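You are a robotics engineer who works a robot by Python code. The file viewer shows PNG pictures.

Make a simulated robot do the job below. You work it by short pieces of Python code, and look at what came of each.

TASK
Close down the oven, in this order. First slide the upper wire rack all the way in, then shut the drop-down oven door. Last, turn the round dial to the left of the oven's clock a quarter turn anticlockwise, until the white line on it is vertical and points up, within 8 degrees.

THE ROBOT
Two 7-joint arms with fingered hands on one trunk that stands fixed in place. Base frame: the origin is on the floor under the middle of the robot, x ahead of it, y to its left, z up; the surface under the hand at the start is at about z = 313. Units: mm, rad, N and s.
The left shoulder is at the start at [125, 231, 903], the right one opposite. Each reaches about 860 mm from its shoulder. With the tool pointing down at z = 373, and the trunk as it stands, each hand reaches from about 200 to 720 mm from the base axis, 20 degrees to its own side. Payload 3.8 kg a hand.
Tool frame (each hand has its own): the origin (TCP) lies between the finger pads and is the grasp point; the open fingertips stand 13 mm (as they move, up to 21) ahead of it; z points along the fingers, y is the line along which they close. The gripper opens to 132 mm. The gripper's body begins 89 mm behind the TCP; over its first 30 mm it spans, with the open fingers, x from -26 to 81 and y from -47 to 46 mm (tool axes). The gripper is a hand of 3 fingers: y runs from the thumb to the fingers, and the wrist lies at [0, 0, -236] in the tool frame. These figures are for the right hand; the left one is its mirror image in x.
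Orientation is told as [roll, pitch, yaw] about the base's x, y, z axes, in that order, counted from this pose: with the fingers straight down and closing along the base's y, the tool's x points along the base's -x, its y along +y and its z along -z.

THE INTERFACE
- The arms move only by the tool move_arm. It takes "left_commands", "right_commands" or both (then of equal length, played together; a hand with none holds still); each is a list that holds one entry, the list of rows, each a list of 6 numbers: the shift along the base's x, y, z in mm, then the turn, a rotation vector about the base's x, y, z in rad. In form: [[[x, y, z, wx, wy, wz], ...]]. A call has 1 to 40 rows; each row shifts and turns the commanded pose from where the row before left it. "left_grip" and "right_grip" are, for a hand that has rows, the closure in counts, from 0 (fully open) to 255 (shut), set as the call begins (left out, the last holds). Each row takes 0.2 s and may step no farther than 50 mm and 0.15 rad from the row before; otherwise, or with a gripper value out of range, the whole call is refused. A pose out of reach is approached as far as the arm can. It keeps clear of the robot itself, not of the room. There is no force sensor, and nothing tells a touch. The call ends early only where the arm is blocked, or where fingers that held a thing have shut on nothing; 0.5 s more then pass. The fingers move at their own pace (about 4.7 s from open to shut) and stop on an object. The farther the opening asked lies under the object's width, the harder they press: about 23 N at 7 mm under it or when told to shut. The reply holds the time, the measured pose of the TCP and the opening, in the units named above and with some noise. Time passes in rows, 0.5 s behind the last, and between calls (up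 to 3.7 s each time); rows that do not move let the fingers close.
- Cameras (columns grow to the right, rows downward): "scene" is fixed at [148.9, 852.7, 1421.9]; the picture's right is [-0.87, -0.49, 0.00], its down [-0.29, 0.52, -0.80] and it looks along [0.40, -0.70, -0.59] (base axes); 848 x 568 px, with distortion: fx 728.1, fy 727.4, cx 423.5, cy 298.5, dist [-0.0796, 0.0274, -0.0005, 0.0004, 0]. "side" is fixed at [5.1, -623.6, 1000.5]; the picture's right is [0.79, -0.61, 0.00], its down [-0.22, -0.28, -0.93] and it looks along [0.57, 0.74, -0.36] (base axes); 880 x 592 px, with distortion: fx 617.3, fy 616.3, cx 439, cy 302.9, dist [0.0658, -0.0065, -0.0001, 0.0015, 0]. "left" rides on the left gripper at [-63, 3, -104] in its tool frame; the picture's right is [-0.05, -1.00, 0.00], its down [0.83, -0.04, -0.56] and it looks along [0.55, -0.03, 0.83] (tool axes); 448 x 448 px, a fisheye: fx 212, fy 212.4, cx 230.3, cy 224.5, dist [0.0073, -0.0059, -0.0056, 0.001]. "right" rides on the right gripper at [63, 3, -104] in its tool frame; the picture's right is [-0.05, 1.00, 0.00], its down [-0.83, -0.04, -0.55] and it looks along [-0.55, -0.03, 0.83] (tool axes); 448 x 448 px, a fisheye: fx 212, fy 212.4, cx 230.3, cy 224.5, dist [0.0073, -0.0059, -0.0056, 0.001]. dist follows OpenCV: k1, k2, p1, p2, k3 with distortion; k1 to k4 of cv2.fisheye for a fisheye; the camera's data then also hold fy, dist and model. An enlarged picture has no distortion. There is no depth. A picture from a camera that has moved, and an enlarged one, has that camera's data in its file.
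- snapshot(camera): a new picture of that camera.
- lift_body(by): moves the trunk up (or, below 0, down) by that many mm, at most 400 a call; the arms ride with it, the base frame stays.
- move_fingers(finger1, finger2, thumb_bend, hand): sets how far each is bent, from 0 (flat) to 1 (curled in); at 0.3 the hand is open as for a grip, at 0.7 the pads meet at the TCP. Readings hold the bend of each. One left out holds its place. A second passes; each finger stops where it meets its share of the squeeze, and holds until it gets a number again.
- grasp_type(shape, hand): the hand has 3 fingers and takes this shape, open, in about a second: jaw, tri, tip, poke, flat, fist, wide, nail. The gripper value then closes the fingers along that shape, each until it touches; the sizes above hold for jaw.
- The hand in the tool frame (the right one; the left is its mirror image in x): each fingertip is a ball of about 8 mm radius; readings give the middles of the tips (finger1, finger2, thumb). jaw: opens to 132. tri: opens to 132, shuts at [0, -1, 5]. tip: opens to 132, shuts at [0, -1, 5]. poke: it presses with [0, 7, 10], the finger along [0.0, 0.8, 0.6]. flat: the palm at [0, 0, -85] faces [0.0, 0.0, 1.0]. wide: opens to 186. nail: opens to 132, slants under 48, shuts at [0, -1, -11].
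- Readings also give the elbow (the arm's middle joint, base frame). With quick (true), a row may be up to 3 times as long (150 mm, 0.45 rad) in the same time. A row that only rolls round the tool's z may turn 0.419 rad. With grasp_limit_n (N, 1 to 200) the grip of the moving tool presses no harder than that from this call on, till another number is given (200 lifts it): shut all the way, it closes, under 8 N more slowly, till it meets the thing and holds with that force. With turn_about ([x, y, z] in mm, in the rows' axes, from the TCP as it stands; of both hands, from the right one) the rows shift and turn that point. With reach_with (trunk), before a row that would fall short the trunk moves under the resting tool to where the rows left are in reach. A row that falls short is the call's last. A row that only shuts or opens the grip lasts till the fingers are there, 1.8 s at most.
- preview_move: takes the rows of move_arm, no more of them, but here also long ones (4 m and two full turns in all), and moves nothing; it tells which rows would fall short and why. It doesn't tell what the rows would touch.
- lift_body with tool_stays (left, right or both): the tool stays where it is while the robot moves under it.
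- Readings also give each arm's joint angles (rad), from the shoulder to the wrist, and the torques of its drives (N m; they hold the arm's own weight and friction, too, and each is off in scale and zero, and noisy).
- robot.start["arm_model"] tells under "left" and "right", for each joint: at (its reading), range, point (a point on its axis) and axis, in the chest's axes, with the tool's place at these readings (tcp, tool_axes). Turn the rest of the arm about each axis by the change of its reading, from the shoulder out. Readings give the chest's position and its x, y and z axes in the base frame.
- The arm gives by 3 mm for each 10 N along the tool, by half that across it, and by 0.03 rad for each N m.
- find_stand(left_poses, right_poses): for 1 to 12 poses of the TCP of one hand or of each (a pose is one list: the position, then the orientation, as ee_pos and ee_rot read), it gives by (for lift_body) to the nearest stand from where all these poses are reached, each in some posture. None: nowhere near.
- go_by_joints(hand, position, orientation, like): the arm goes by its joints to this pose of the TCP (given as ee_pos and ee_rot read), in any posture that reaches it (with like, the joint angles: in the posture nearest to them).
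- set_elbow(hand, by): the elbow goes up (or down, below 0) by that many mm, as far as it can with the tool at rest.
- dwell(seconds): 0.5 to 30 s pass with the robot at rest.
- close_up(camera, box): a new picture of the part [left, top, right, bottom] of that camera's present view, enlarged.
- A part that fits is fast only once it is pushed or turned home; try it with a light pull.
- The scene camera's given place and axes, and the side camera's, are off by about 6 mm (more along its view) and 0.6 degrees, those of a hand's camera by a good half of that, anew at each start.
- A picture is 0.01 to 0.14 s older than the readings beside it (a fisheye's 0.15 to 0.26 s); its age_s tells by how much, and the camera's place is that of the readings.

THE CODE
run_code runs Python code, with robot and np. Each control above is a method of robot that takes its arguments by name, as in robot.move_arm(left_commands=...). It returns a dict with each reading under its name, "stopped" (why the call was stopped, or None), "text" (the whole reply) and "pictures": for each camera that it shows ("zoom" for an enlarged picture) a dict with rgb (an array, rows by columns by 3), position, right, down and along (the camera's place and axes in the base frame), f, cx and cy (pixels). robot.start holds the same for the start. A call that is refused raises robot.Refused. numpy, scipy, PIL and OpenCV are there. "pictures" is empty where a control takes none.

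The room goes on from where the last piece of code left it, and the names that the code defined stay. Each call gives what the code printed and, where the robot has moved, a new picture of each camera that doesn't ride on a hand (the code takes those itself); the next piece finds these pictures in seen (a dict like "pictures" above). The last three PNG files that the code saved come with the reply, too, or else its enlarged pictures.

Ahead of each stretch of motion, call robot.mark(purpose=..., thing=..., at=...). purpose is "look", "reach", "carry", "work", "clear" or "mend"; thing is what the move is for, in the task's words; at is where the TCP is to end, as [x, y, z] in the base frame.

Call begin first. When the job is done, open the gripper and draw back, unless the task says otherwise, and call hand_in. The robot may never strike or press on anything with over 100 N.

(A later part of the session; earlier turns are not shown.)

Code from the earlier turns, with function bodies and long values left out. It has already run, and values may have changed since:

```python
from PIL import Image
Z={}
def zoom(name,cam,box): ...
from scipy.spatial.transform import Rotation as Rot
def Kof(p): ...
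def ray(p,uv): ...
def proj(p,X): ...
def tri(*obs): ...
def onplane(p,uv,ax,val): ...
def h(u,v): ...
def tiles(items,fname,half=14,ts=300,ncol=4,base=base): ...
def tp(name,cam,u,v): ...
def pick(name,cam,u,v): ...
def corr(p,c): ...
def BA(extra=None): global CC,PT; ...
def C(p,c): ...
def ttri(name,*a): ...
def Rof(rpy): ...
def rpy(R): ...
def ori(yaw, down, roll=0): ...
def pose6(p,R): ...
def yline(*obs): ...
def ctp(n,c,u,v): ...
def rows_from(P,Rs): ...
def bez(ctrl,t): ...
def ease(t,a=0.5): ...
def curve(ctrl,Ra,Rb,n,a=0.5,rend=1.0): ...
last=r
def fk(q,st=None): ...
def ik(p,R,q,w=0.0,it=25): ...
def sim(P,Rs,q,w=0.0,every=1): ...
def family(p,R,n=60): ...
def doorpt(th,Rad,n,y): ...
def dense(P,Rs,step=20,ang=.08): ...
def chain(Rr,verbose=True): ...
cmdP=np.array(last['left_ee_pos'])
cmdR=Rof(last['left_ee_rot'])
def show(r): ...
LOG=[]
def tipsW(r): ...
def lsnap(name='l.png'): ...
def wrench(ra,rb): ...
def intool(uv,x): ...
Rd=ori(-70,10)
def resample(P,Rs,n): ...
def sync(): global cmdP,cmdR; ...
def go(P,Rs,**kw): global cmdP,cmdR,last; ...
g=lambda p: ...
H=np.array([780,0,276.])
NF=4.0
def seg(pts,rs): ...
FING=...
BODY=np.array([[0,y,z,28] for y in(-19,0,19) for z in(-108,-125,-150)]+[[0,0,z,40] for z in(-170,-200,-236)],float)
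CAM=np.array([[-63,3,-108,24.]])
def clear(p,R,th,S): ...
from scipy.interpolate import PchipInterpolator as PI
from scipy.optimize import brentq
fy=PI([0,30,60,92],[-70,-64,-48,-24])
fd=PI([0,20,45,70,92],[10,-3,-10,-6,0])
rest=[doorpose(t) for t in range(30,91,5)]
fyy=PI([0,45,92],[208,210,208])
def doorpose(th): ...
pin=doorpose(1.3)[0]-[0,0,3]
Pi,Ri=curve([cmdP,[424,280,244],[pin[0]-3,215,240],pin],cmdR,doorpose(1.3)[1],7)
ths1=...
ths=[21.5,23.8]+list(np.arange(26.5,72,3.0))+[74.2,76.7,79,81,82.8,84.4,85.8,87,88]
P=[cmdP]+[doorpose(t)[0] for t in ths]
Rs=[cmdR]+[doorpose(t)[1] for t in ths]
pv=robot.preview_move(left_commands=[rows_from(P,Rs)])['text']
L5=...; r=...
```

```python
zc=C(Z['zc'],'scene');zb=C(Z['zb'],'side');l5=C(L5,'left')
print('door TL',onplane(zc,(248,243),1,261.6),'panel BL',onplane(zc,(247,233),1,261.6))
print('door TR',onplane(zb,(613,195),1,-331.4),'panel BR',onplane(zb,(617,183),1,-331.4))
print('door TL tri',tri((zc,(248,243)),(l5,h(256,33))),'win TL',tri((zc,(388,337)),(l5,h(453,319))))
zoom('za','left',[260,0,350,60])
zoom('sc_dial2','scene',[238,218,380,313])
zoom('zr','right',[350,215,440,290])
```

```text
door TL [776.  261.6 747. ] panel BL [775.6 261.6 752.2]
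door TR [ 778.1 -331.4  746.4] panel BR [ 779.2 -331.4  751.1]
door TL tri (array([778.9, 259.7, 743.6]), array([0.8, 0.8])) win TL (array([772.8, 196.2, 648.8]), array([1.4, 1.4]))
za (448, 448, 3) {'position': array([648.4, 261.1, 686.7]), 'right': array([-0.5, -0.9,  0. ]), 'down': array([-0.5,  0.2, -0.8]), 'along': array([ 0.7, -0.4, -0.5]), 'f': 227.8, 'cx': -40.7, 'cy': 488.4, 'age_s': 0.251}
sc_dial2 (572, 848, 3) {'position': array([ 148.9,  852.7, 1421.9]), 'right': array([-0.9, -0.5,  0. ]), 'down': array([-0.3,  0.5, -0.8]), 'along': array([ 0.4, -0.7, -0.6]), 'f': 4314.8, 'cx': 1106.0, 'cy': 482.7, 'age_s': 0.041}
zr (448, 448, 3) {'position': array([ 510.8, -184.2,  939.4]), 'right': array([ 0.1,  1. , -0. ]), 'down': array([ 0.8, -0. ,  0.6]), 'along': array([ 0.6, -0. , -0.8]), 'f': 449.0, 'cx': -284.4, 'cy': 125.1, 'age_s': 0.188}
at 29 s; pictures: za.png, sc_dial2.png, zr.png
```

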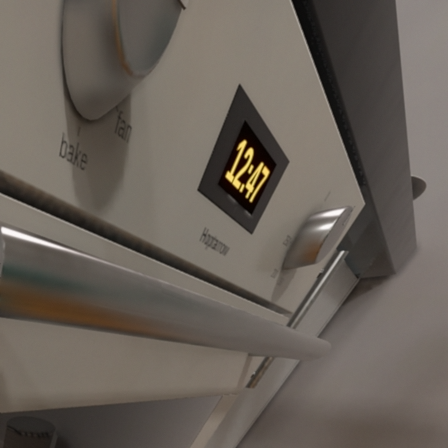

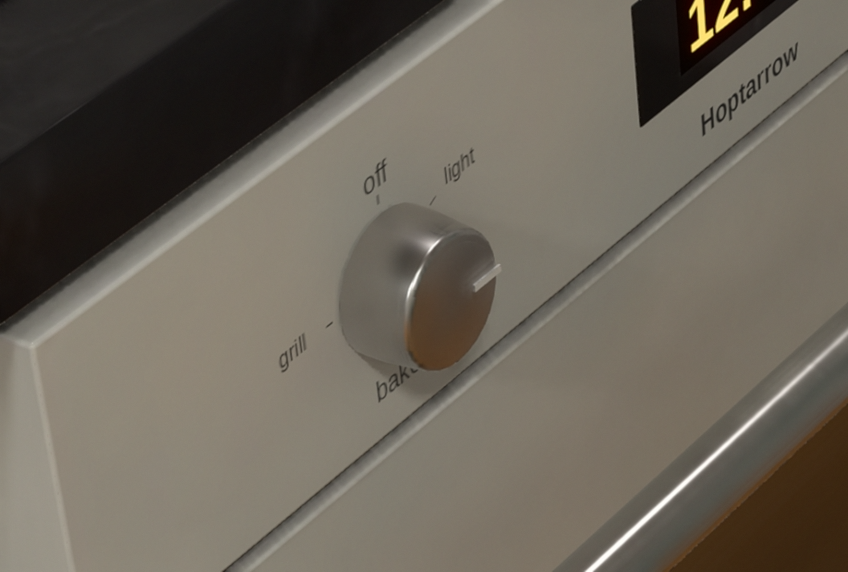

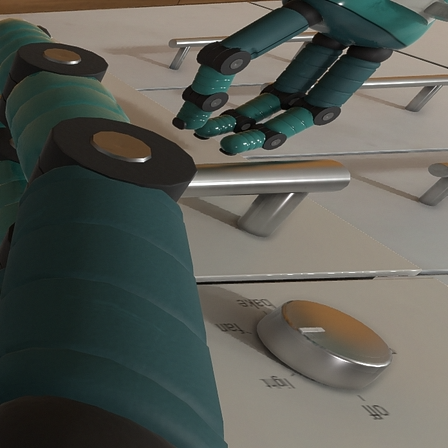

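```python
scd_=C(Z['sc_dial'],'scene');sid_=C(Z['si_dial'],'side')
print('line',tri((scd_,(418,252)),(sid_,(385,297)))[0],tri((scd_,(454,224)),(sid_,(429,305)))[0],'face',tri((scd_,(387,269)),(sid_,(364,290))))
print('ticks',onplane(sid_,(450,148),0,774.7),onplane(sid_,(436,404),0,774.7))
Rg=ori(0,0,-30); D=np.array([752,135.7,798.5])
pre=D-[32,0,0]-Rg[:,1]*0.9
P,Rs=curve([cmdP,[660,222,618],[625,180,720],[665,pre[1],pre[2]+3],pre],cmdR,Rg,15,rend=.92)
cl=[min(clear(p,R,90,S)[1] for S in(FING,BODY,CAM)) for p,R in zip(P,Rs)];print(np.array(cl))
pv=robot.preview_move(left_commands=[rows_from(P+[D]*4,Rs+[ori(0,0,a) for a in(-30,-60,-90,-130)])])['text'];print(pv)
if pv.startswith('every') and min(cl)>20:
    robot.mark(purpose='reach',thing='round dial left of the clock',at=D.tolist())
    r=go(P,Rs,left_grip=145)
    L6=lsnap()
    zoom('za','left',[165,125,295,255])
    zoom('zc','scene',[265,225,407,320])
```

```text
line [752.1 128.  798.5] [752.2 116.6 798.5] face (array([753.9, 135.5, 798.4]), array([0.2, 0.2]))
ticks [774.7 135.6 823.1] [774.7 135.4 773.7]
[49.  49.7 47.8 42.4 36.7 33.7 35.7 41.1 42.9 42.2 44.9 49.  52.5 52.8
 51.5 50. ]
every row is in reach
left fingertips at the last pose, as now bent (base frame): [[756.0, 134.0, 777.0], [757.0, 115.0, 793.0], [755.0, 150.0, 815.0]]
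stopped None t 32.7
pos [719.2, 137.5, 800.4] err [-0.8  2.6  1.4] roterr deg [-0.   0.1 -0.1] w 56.2 [0.53, 0.53, 0.53]
tips [[723.6, 174.5, 793.2], [724.5, 163.2, 772.8], [723.0, 105.6, 818.5]] [[-12.3, 35.6, 4.3], [11.0, 36.1, 5.3], [0.3, -36.7, 3.8]]
q [2.19, 1.244, -1.171, 2.196, 0.112, -1.459, -2.683] tau [13.63, 5.34, 6.83, -0.33, -1.06, 0.11, 0.02] elb [420.9, 428.9, 780.7]
chest [115.5, -0.1, 766.0] right [573.9, -189.3, 836.4]
za (448, 448, 3) {'position': array([616.9, 172. , 854.5]), 'right': array([-0. , -0.8,  0.5]), 'down': array([-0.6, -0.5, -0.7]), 'along': array([ 0.8, -0.3, -0.5]), 'f': 653.8, 'cx': 225.0, 'cy': 346.3, 'age_s': 0.237}
zc (572, 848, 3) {'position': array([ 148.9,  852.7, 1421.9]), 'right': array([-0.9, -0.5,  0. ]), 'down': array([-0.3,  0.5, -0.8]), 'along': array([ 0.4, -0.7, -0.6]), 'f': 4322.6, 'cx': 945.6, 'cy': 440.9, 'age_s': 0.027}
at 33 s; pictures: scene, side, l.png, za.png, zc.png
```

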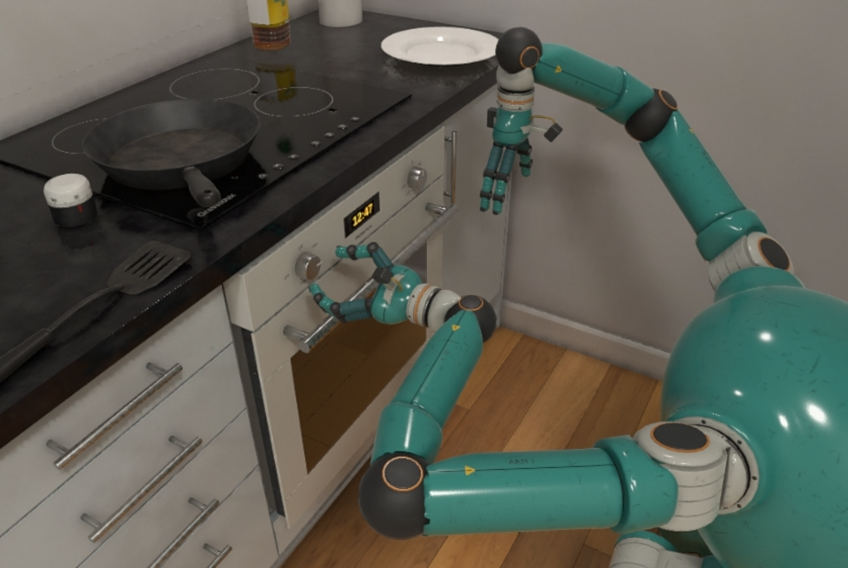

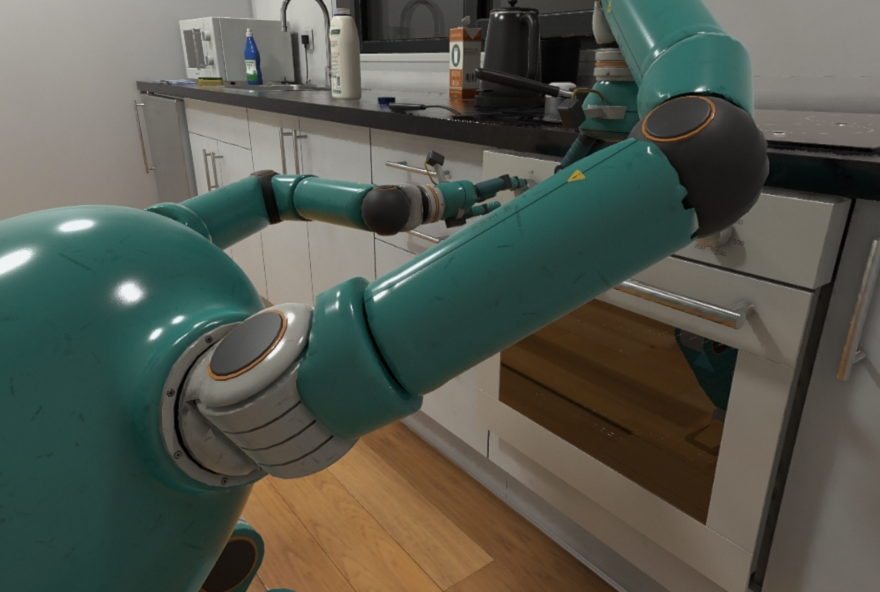

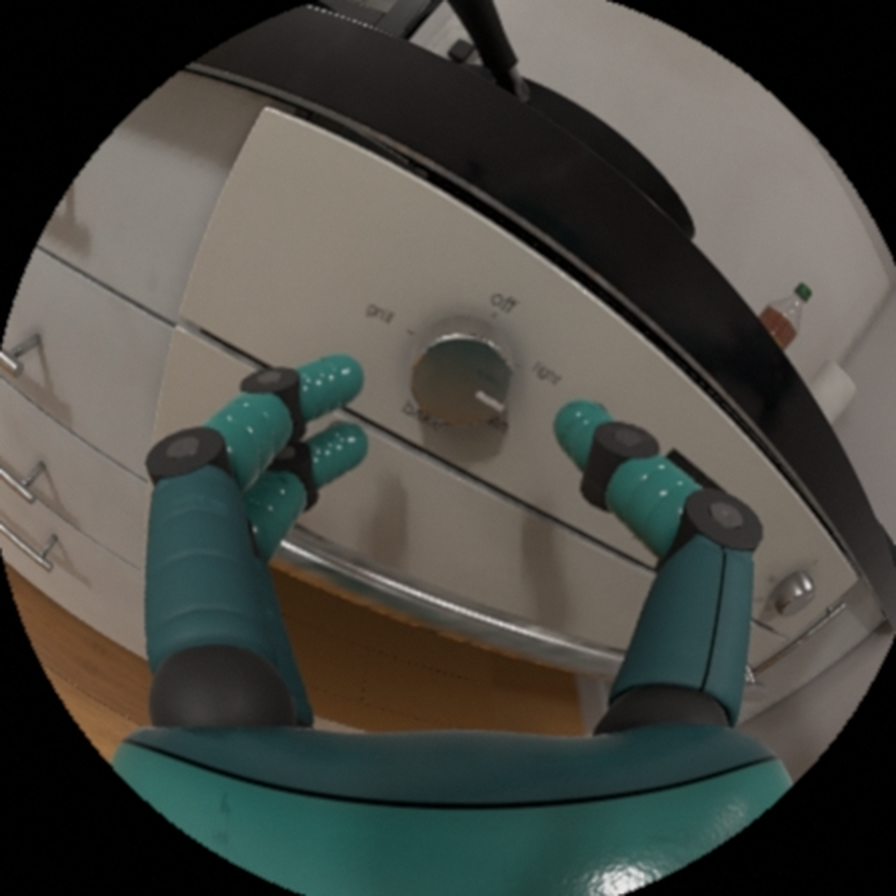

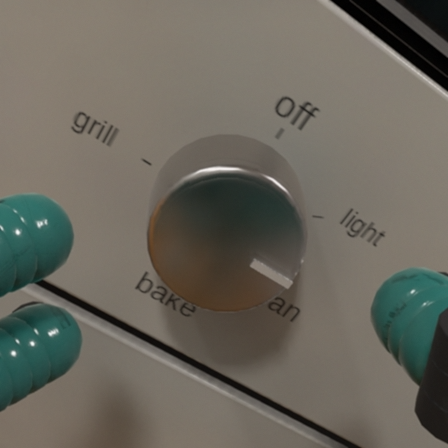

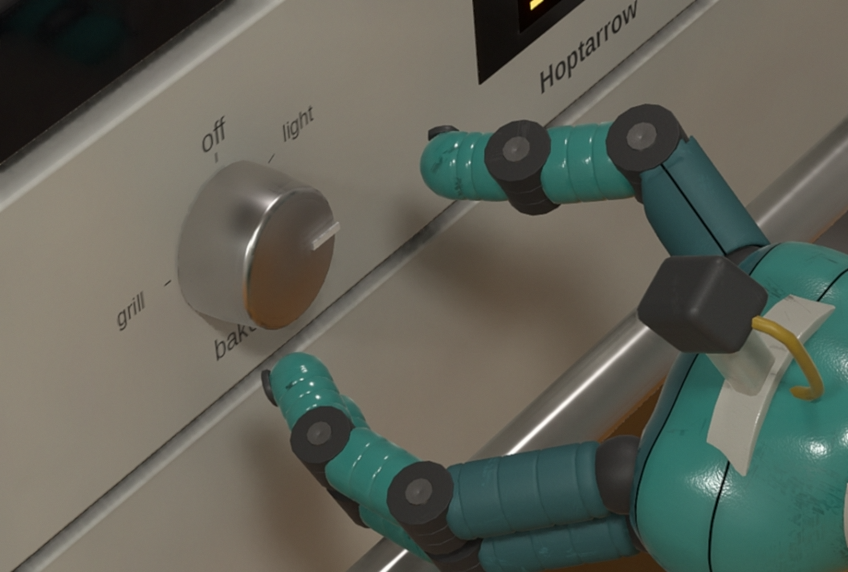

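```python
za=C(Z['za'],'left');zc=C(Z['zc'],'scene')
print('face',onplane(za,(226,243),0,753.9),tri((za,(226,243)),(zc,(290,258)),(sid_,(364,290))))
print('off',onplane(za,(280,133),0,774.7),'light',onplane(za,(318,217),0,774.7),'grill',onplane(za,(147,161),0,774.7),onplane(zc,(168,284),0,774.7))
print('line',onplane(za,(252,262),0,752.1),onplane(za,(292,285),0,752.1))
T_=tipsW(last)
print('tips proj left',proj(za,T_),'scene',proj(zc,T_))
print('tips meas',onplane(za,(31,237),0,724),onplane(za,(46,338),0,724),onplane(za,(411,309),0,723),'scene',onplane(zc,(297,378),0,724),onplane(zc,(447,163),0,723))
zoom('zb','side',[450,150,597,248])
zoom('zr','right',[350,200,440,290])
print(proj(C(Z['zb'],'side'),T_),proj(C(Z['zr'],'right'),np.vstack([T_,[753.9,135.5,798.4],[774.7,135.6,823.1]])))
```

```text
face [753.9 136.6 800.6] (array([754.1, 136. , 799.2]), array([1.3, 0.5, 1. ]))
off [774.7 136.2 823.2] light [774.7 115.8 811.5] grill [774.7 159.2 800.2] [774.7 159.8 797.8]
line [752.1 129.6 800.6] [752.1 118.5 800.8]
tips proj left [[ 21.7 239.5]
 [ 34.2 347.4]
 [417.  322.5]] scene [[296.  386.2]
 [326.2 427.9]
 [450.3 172.6]]
tips meas [724.  173.3 794.3] [724.  162.3 776.4] [723.  108.5 820.1] scene [724.  173.4 794.8] [723.  106.7 821.9]
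zb (587, 880, 3) {'position': array([   5.1, -623.6, 1000.5]), 'right': array([ 0.8, -0.6,  0. ]), 'down': array([-0.2, -0.3, -0.9]), 'along': array([ 0.6,  0.7, -0.4]), 'f': 3699.7, 'cx': -63.6, 'cy': 914.1, 'age_s': 0.038}
zr (448, 448, 3) {'position': array([ 510.8, -184.2,  939.5]), 'right': array([ 0.1,  1. , -0. ]), 'down': array([ 0.8, -0. ,  0.6]), 'along': array([ 0.6, -0. , -0.8]), 'f': 449.9, 'cx': -285.7, 'cy': 149.9, 'age_s': 0.174}
[[259.1 260.2]
 [284.7 335.9]
 [427.6 208.5]] [[452.2 311.2]
 [378.1 281. ]
 [370.  361. ]
 [340.4 357.4]
 [367.  425.5]]
at 33 s; pictures: zb.png, zr.png
```

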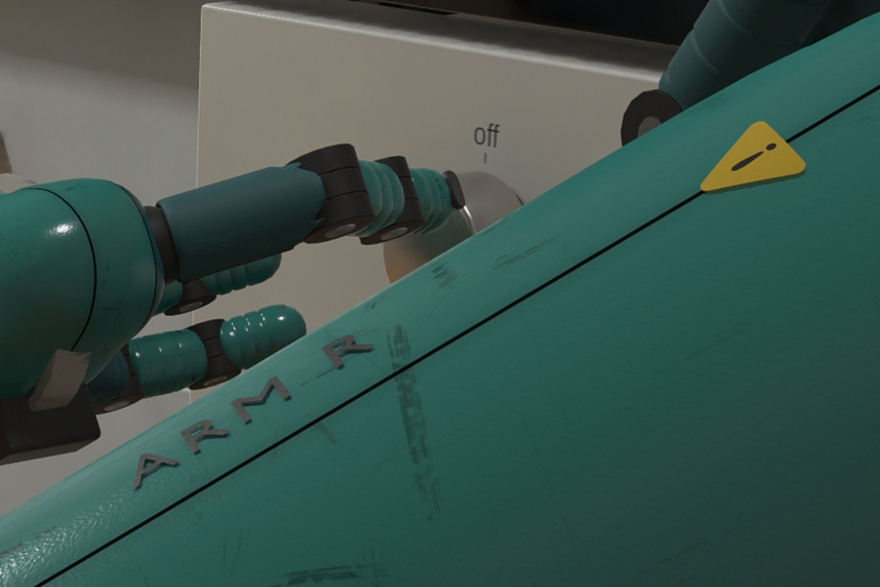

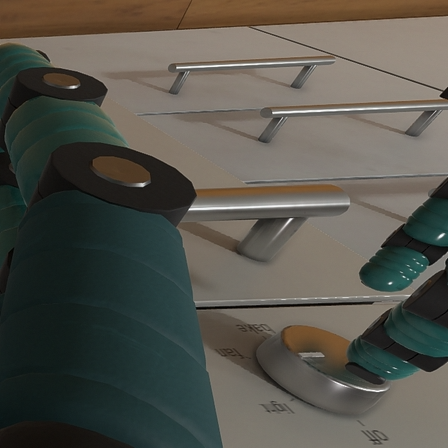

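```python
G=np.array([757.2,133.3,796.0])
P,Rs=curve([cmdP,[735,G[1],G[2]],G],cmdR,Rg,6)
robot.mark(purpose='reach',thing='round dial left of the clock',at=[756.5,135.2,797.5])
r=go(P,Rs)
if not r['stopped']:
    r=go([cmdP]*2,[cmdR]*2,left_grip=255,grasp_limit_n=18)
zoom('za','left',[165,145,295,275])
zoom('zc','scene',[265,225,407,320])
```

```text
stopped None t 34.1
pos [756.5, 133.8, 797.7] err [-0.7  0.5  1.7] roterr deg [-0.   0.1 -0. ] w 56.2 [0.53, 0.53, 0.53]
tips [[760.8, 170.8, 790.5], [761.8, 159.6, 770.1], [760.3, 101.9, 815.8]] [[-12.3, 35.6, 4.3], [11.0, 36.1, 5.3], [0.3, -36.7, 3.8]]
q [2.187, 1.206, -1.18, 2.058, 0.093, -1.358, -2.693] tau [14.58, 5.84, 7.55, 0.31, -1.04, 0.04, -0.03] elb [426.9, 418.0, 776.0]
chest [115.5, -0.1, 766.0] right [573.9, -189.3, 836.5]
stopped None t 35.9
pos [756.5, 133.6, 797.9] err [-0.7  0.3  1.9] roterr deg [ 0.1  0.1 -0.1] w 32.5 [0.62, 0.61, 0.59]
tips [[761.7, 158.6, 797.8], [761.3, 147.4, 776.7], [760.2, 110.4, 811.6]] [[-12.4, 21.7, 5.1], [11.5, 22.6, 4.8], [-0.3, -26.9, 3.7]]
q [2.187, 1.206, -1.18, 2.056, 0.093, -1.356, -2.693] tau [15.44, 5.48, 7.18, -0.13, -0.96, -0.01, -0.05] elb [426.9, 418.0, 776.0]
chest [115.5, -0.1, 766.0] right [573.9, -189.3, 836.5]
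za (448, 448, 3) {'position': array([652.2, 170.4, 848.6]), 'right': array([-0. , -0.8,  0.5]), 'down': array([-0.6, -0.4, -0.7]), 'along': array([ 0.8, -0.3, -0.5]), 'f': 673.7, 'cx': 224.9, 'cy': 276.3, 'age_s': 0.24}
zc (572, 848, 3) {'position': array([ 148.9,  852.7, 1421.9]), 'right': array([-0.9, -0.5,  0. ]), 'down': array([-0.3,  0.5, -0.8]), 'along': array([ 0.4, -0.7, -0.6]), 'f': 4322.6, 'cx': 945.6, 'cy': 440.9, 'age_s': 0.031}
at 36 s; pictures: scene, side, za.png, zc.png
```

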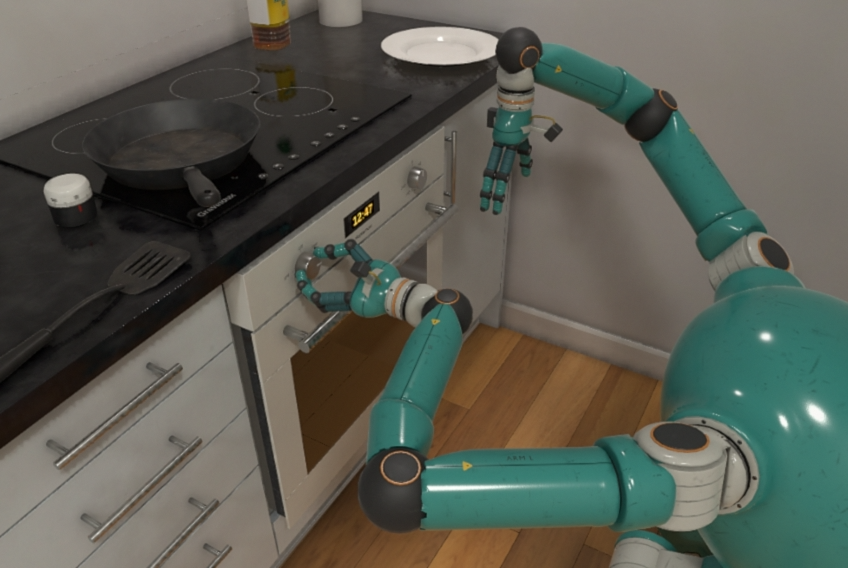

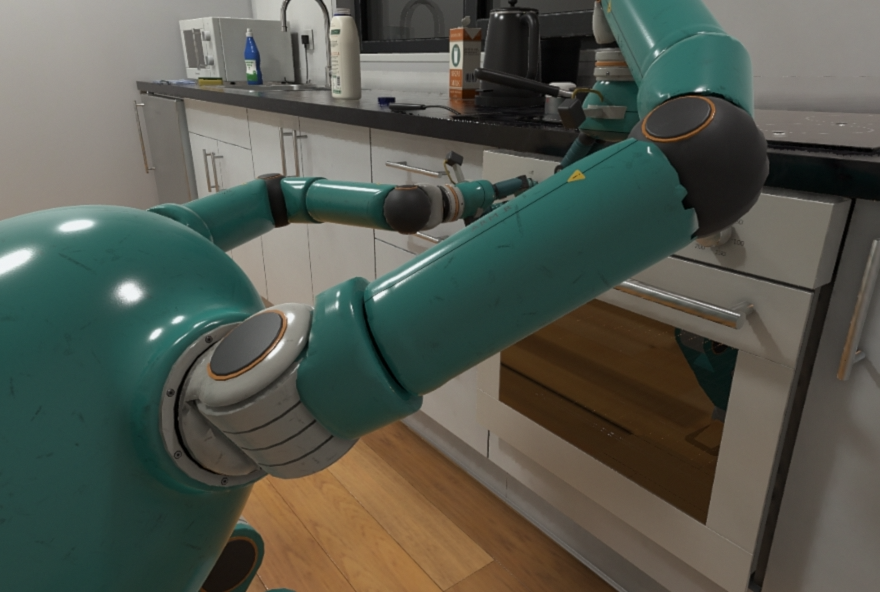

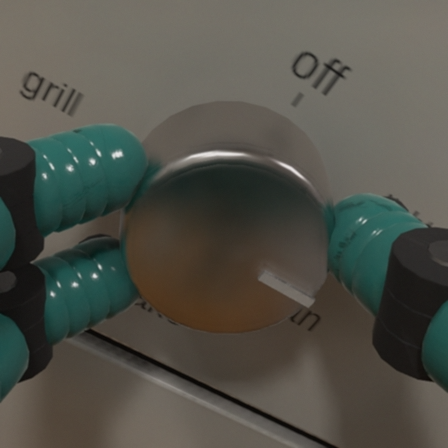

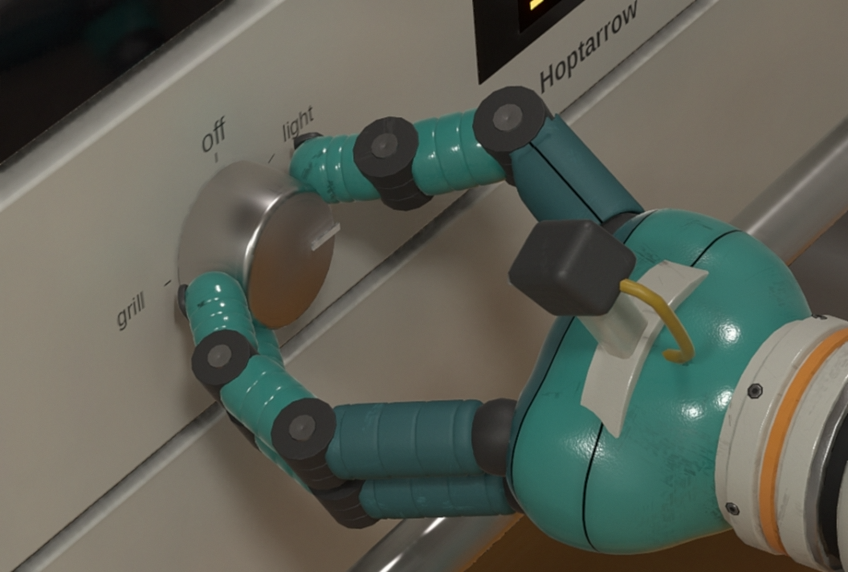

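```python
def lineang(p,a,b):
    A=onplane(p,a,0,752.1);B=onplane(p,b,0,752.1);return round(float(np.degrees(np.arctan2(B[2]-A[2],-(B[1]-A[1])))),1),A,B
print(lineang(C(Z['za'],'left'),(261,276),(312,303)),lineang(C(Z['zc'],'scene'),(313,247),(339,226)))
ctr=cmdP+cmdR@[-.3,-.9,0]
P=[];Rs=[]
for i in range(14):
    Q_=Rot.from_euler('x',-90*ease(i/13,.4),degrees=True).as_matrix()
    P.append(ctr+Q_@(cmdP-ctr));Rs.append(Q_@cmdR)
robot.mark(purpose='work',thing='round dial left of the clock',at=P[-1].tolist())
r=go(P,Rs)
zoom('za','left',[165,145,295,275])
zoom('zc','scene',[265,225,407,320])
```

```text
(1.2, array([752.1, 128.2, 795.1]), array([752.1, 117.2, 795.3])) (0.0, array([752.1, 128.1, 798.5]), array([752.1, 116.7, 798.5]))
stopped None t 38.9
pos [756.7, 135.3, 796.3] err [-0.5  3.3  0.2] roterr deg [-0.4  0.2  0.1] w 31.1 [0.62, 0.61, 0.6]
tips [[761.7, 135.0, 771.3], [762.9, 112.4, 782.5], [760.9, 148.0, 817.3]] [[-12.4, 21.7, 5.1], [12.8, 23.5, 6.2], [-0.3, -24.5, 4.2]]
q [1.831, 1.0, -0.682, 2.044, -0.01, -1.377, -1.478] tau [16.36, 5.73, 7.17, 3.08, -1.05, 1.29, 0.06] elb [433.6, 394.9, 676.3]
chest [115.7, 0.1, 765.6] right [574.0, -189.1, 836.5]
za (448, 448, 3) {'position': array([653.3, 188.2, 761.5]), 'right': array([0. , 0.5, 0.8]), 'down': array([-0.6, -0.7,  0.5]), 'along': array([ 0.8, -0.5,  0.3]), 'f': 673.7, 'cx': 224.9, 'cy': 276.3, 'age_s': 0.245}
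zc (572, 848, 3) {'position': array([ 148.9,  852.7, 1421.9]), 'right': array([-0.9, -0.5,  0. ]), 'down': array([-0.3,  0.5, -0.8]), 'along': array([ 0.4, -0.7, -0.6]), 'f': 4322.6, 'cx': 945.6, 'cy': 440.9, 'age_s': 0.035}
at 39 s; pictures: scene, side, za.png, zc.png
```

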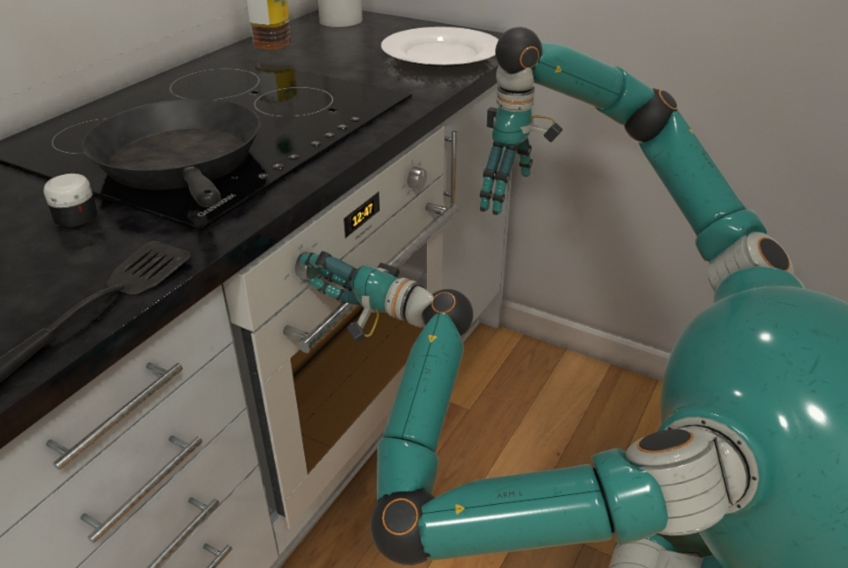

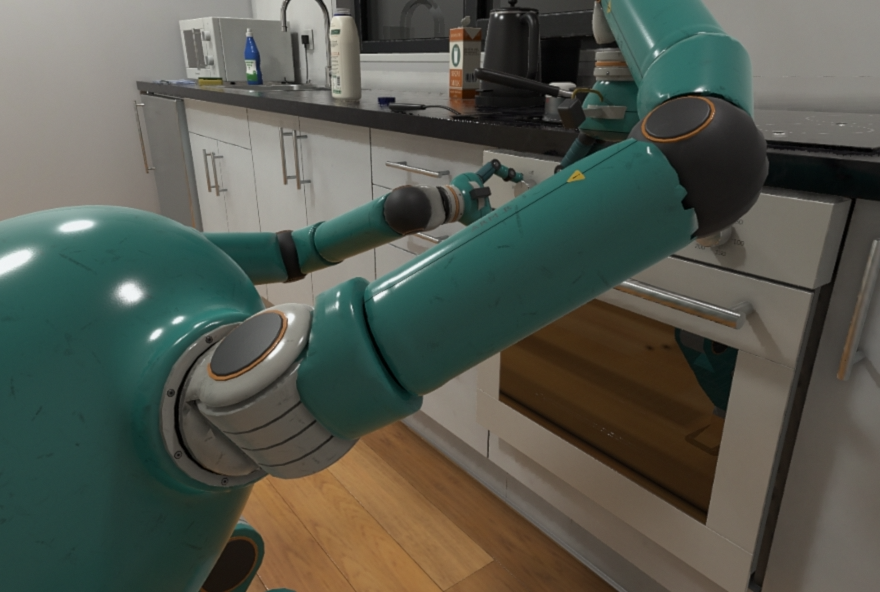

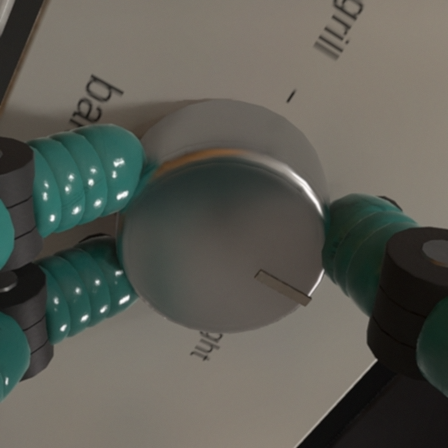

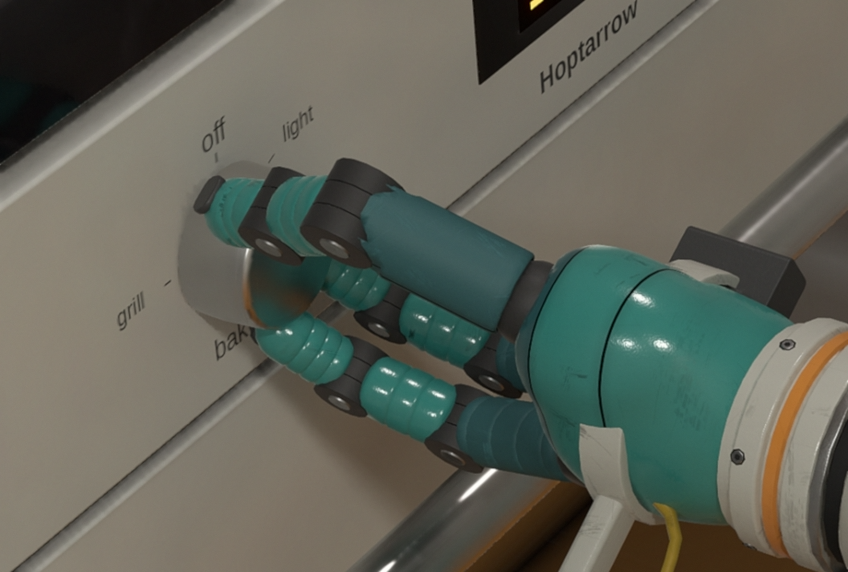

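```python
a=lineang(C(Z['za'],'left'),(258,274),(308,302));print(a)
if abs(a[0]-90)<4:
    end=cmdP+[-110,12,0]
    robot.mark(purpose='clear',thing='round dial left of the clock',at=end.tolist())
    r=go([cmdP,cmdP+[0,1.5,-.5],cmdP+[0,1.5,-.5]],[cmdR]*3,left_grip=140)
    if r['left_grip_width']>48:
        P,Rs=curve([cmdP,cmdP+[-60,0,0],end],cmdR,cmdR,8,a=.7)
        r=go(P,Rs,left_grip=0)
    zoom('za','left',[190,120,270,200])
    zoom('zc','scene',[238,218,380,313])
    zoom('zb','side',[450,150,597,248])
```

```text
(90.4, array([752.1, 136.1, 802.6]), array([752.1, 136.1, 813.4]))
stopped None t 39.7
pos [755.9, 135.0, 796.9] err [-1.3  1.5  1.3] roterr deg [-0.3 -0.  -0. ] w 39.7 [0.58, 0.58, 0.57]
tips [[761.2, 132.2, 767.1], [761.8, 110.0, 778.6], [759.2, 150.1, 822.8]] [[-12.6, 27.1, 5.3], [12.4, 28.4, 5.9], [0.0, -30.0, 3.3]]
q [1.831, 1.002, -0.682, 2.044, -0.012, -1.374, -1.48] tau [15.42, 6.45, 6.65, 1.94, -0.96, 0.32, -0.06] elb [433.6, 394.9, 676.3]
chest [115.5, -0.1, 765.6] right [573.8, -189.3, 836.6]
za (448, 448, 3) {'position': array([652.7, 187.5, 762.3]), 'right': array([-0. ,  0.5,  0.8]), 'down': array([-0.6, -0.7,  0.5]), 'along': array([ 0.8, -0.5,  0.3]), 'f': 1050.5, 'cx': 225.4, 'cy': 569.5, 'age_s': 0.241}
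zc (572, 848, 3) {'position': array([ 148.9,  852.7, 1421.9]), 'right': array([-0.9, -0.5,  0. ]), 'down': array([-0.3,  0.5, -0.8]), 'along': array([ 0.4, -0.7, -0.6]), 'f': 4314.8, 'cx': 1106.0, 'cy': 482.7, 'age_s': 0.031}
zb (587, 880, 3) {'position': array([   5.1, -623.6, 1000.5]), 'right': array([ 0.8, -0.6,  0. ]), 'down': array([-0.2, -0.3, -0.9]), 'along': array([ 0.6,  0.7, -0.4]), 'f': 3699.7, 'cx': -63.6, 'cy': 914.1, 'age_s': 0.042}
at 40 s; pictures: scene, side, za.png, zc.png, zb.png
```

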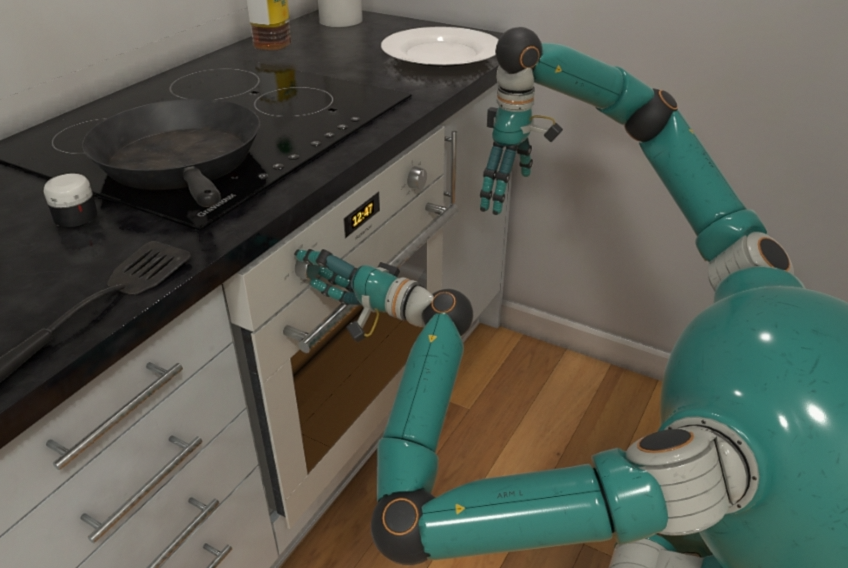

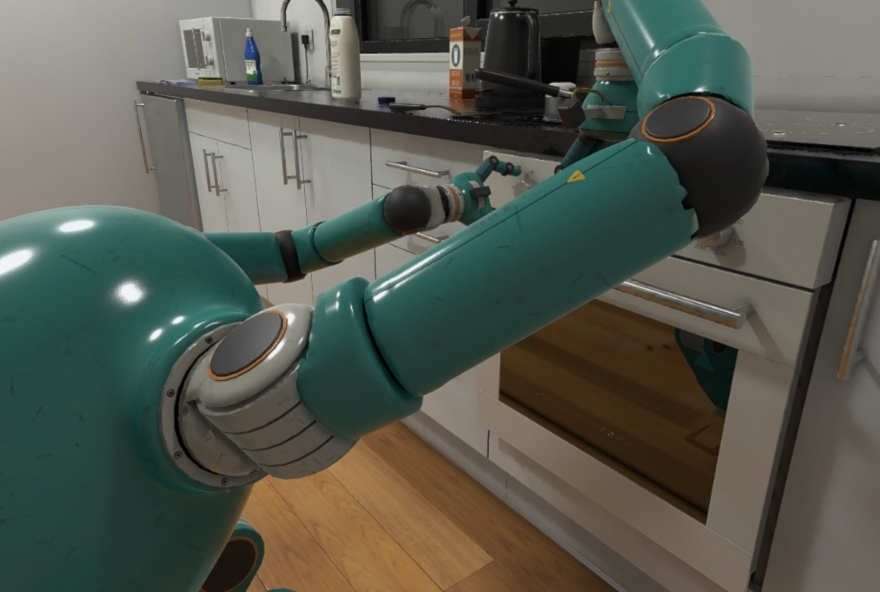

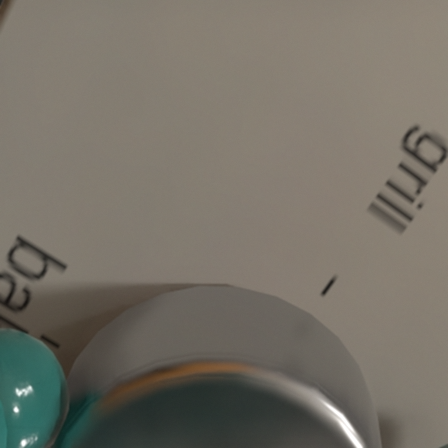

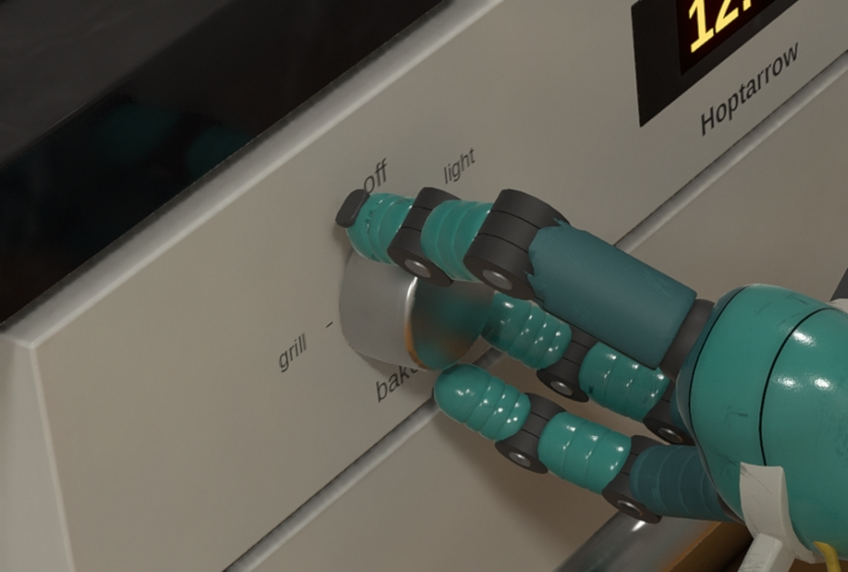

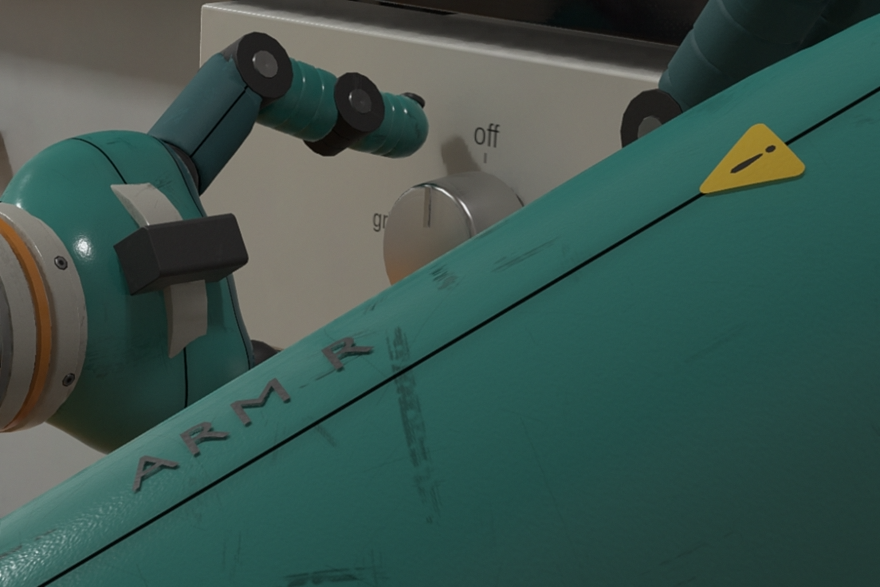

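```python
end=cmdP+[-105,0,10]
P,Rs=curve([cmdP,cmdP+[-55,0,0],end],cmdR,cmdR,8,a=.6)
pv=robot.preview_move(left_commands=[rows_from(P,Rs)])['text'];print(pv)
if pv.startswith('every'):
    robot.mark(purpose='clear',thing='round dial left of the clock',at=end.tolist())
    r=go(P,Rs,left_grip=0)
    zoom('za','left',[190,125,270,205])
    zoom('zc','scene',[215,155,465,345])
    zoom('zb','side',[450,150,597,248])
```

```text
every row is in reach
left fingertips at the last pose, as now bent (base frame): [[657.0, 127.0, 770.0], [657.0, 106.0, 781.0], [656.0, 154.0, 840.0]]
stopped None t 42.0
pos [651.5, 135.3, 808.0] err [-0.7  1.8  2.4] roterr deg [-0.2  0.  -0.1] w 131.6 [0.29, 0.3, 0.3]
tips [[657.1, 108.4, 737.7], [657.3, 88.3, 751.0], [655.8, 173.2, 872.5]] [[-12.1, 74.3, 5.7], [11.9, 72.9, 5.9], [-0.3, -74.8, 4.2]]
q [1.812, 1.033, -0.641, 2.41, 0.019, -1.709, -1.491] tau [12.42, 7.36, 5.6, 1.17, -0.95, 0.3, 0.01] elb [427.5, 406.8, 677.4]
chest [115.6, -0.1, 765.6] right [573.8, -189.3, 836.5]
za (448, 448, 3) {'position': array([548. , 188.7, 773. ]), 'right': array([-0. ,  0.5,  0.8]), 'down': array([-0.6, -0.7,  0.5]), 'along': array([ 0.8, -0.5,  0.3]), 'f': 1066.0, 'cx': 225.5, 'cy': 545.7, 'age_s': 0.232}
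zc (572, 848, 3) {'position': array([ 148.9,  852.7, 1421.9]), 'right': array([-0.9, -0.5,  0. ]), 'down': array([-0.3,  0.5, -0.8]), 'along': array([ 0.4, -0.7, -0.6]), 'f': 2169.7, 'cx': 675.5, 'cy': 431.8, 'age_s': 0.023}
zb (587, 880, 3) {'position': array([   5.1, -623.6, 1000.5]), 'right': array([ 0.8, -0.6,  0. ]), 'down': array([-0.2, -0.3, -0.9]), 'along': array([ 0.6,  0.7, -0.4]), 'f': 3699.7, 'cx': -63.6, 'cy': 914.1, 'age_s': 0.034}
at 42 s; pictures: scene, side, za.png, zc.png, zb.png
```

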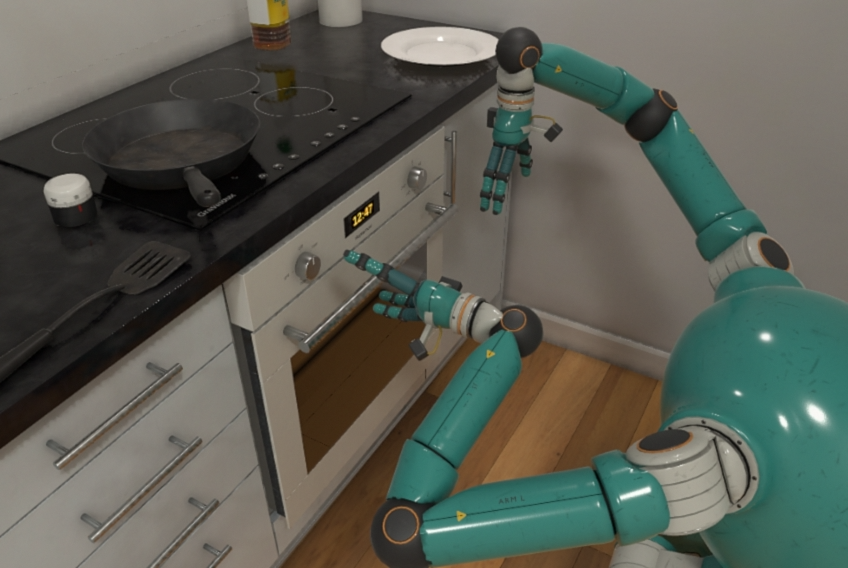

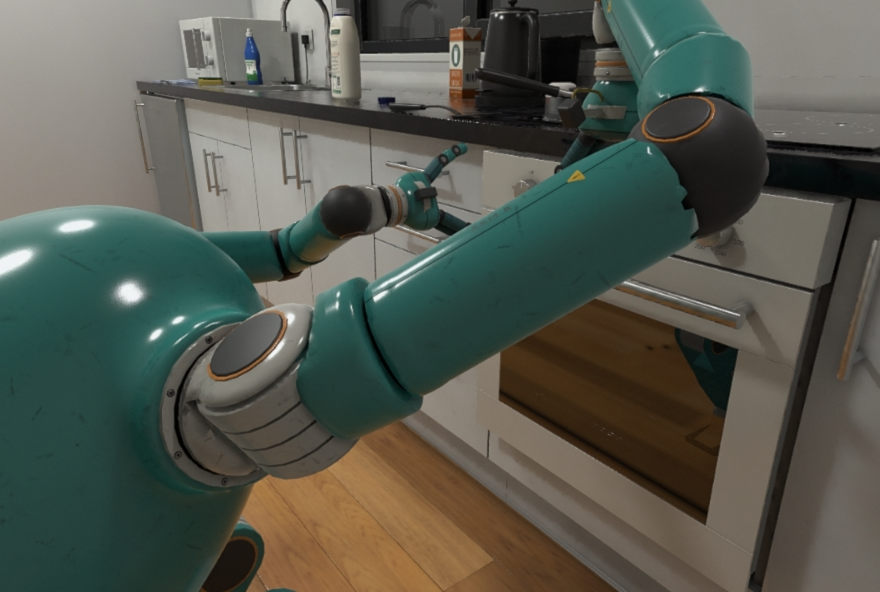

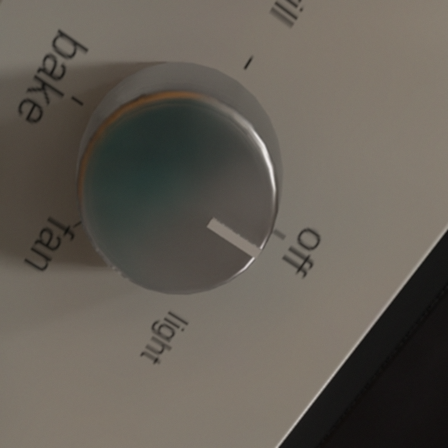

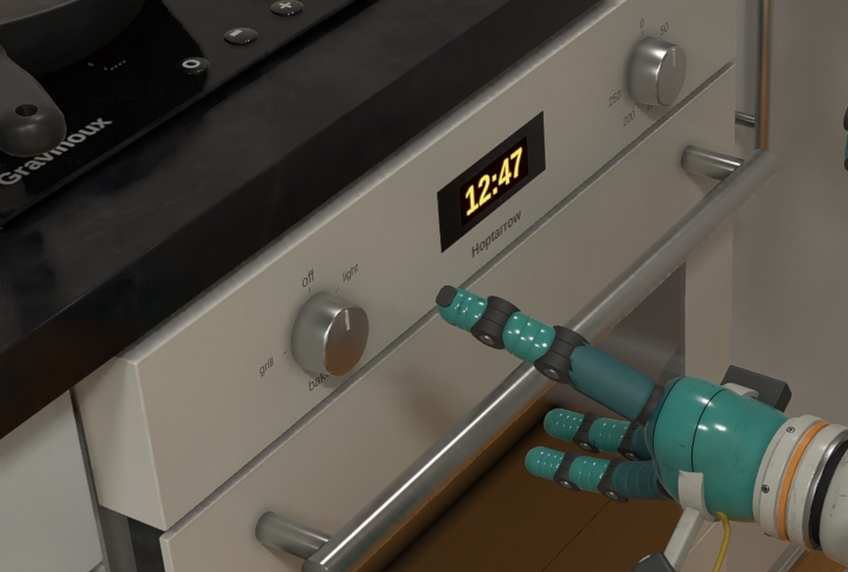

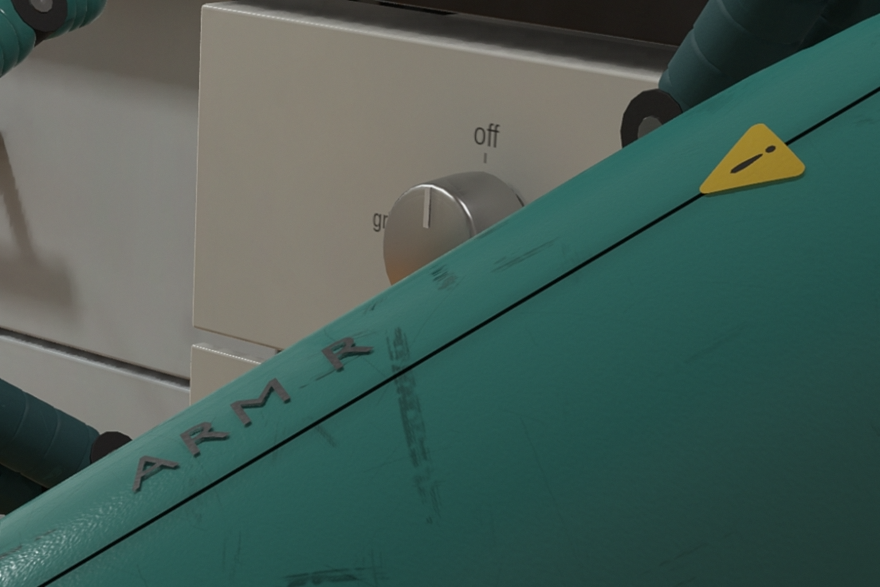

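```python
print(lineang(C(Z['za'],'left'),(210,222),(258,255))[0],lineang(C(Z['zb'],'side'),(425.5,227),(427,188))[0])
p=zoom('zg','side',[490,280,750,530])
Image.fromarray((np.clip(p['rgb']/255.*2.5,0,1)**.8*255).astype(np.uint8)).save('zg.png')
```

```text
88.8 91.1
zg (587, 880, 3) {'position': array([   5.1, -623.6, 1000.5]), 'right': array([ 0.8, -0.6,  0. ]), 'down': array([-0.2, -0.3, -0.9]), 'along': array([ 0.6,  0.7, -0.4]), 'f': 1458.5, 'cx': 19.5, 'cy': 53.9, 'age_s': 0.034}
at 42 s; pictures: zg.png
```

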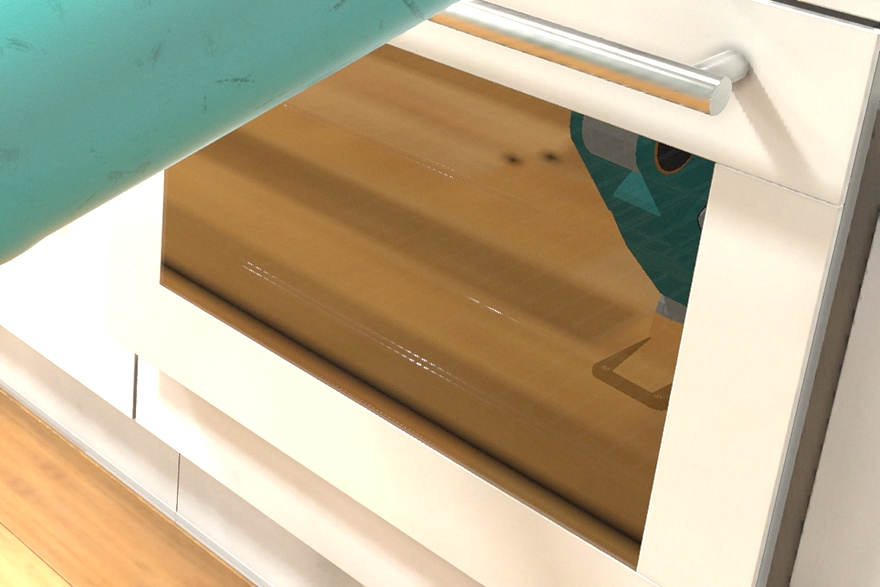

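Request:
hand_in()

```text
Handed in.
```

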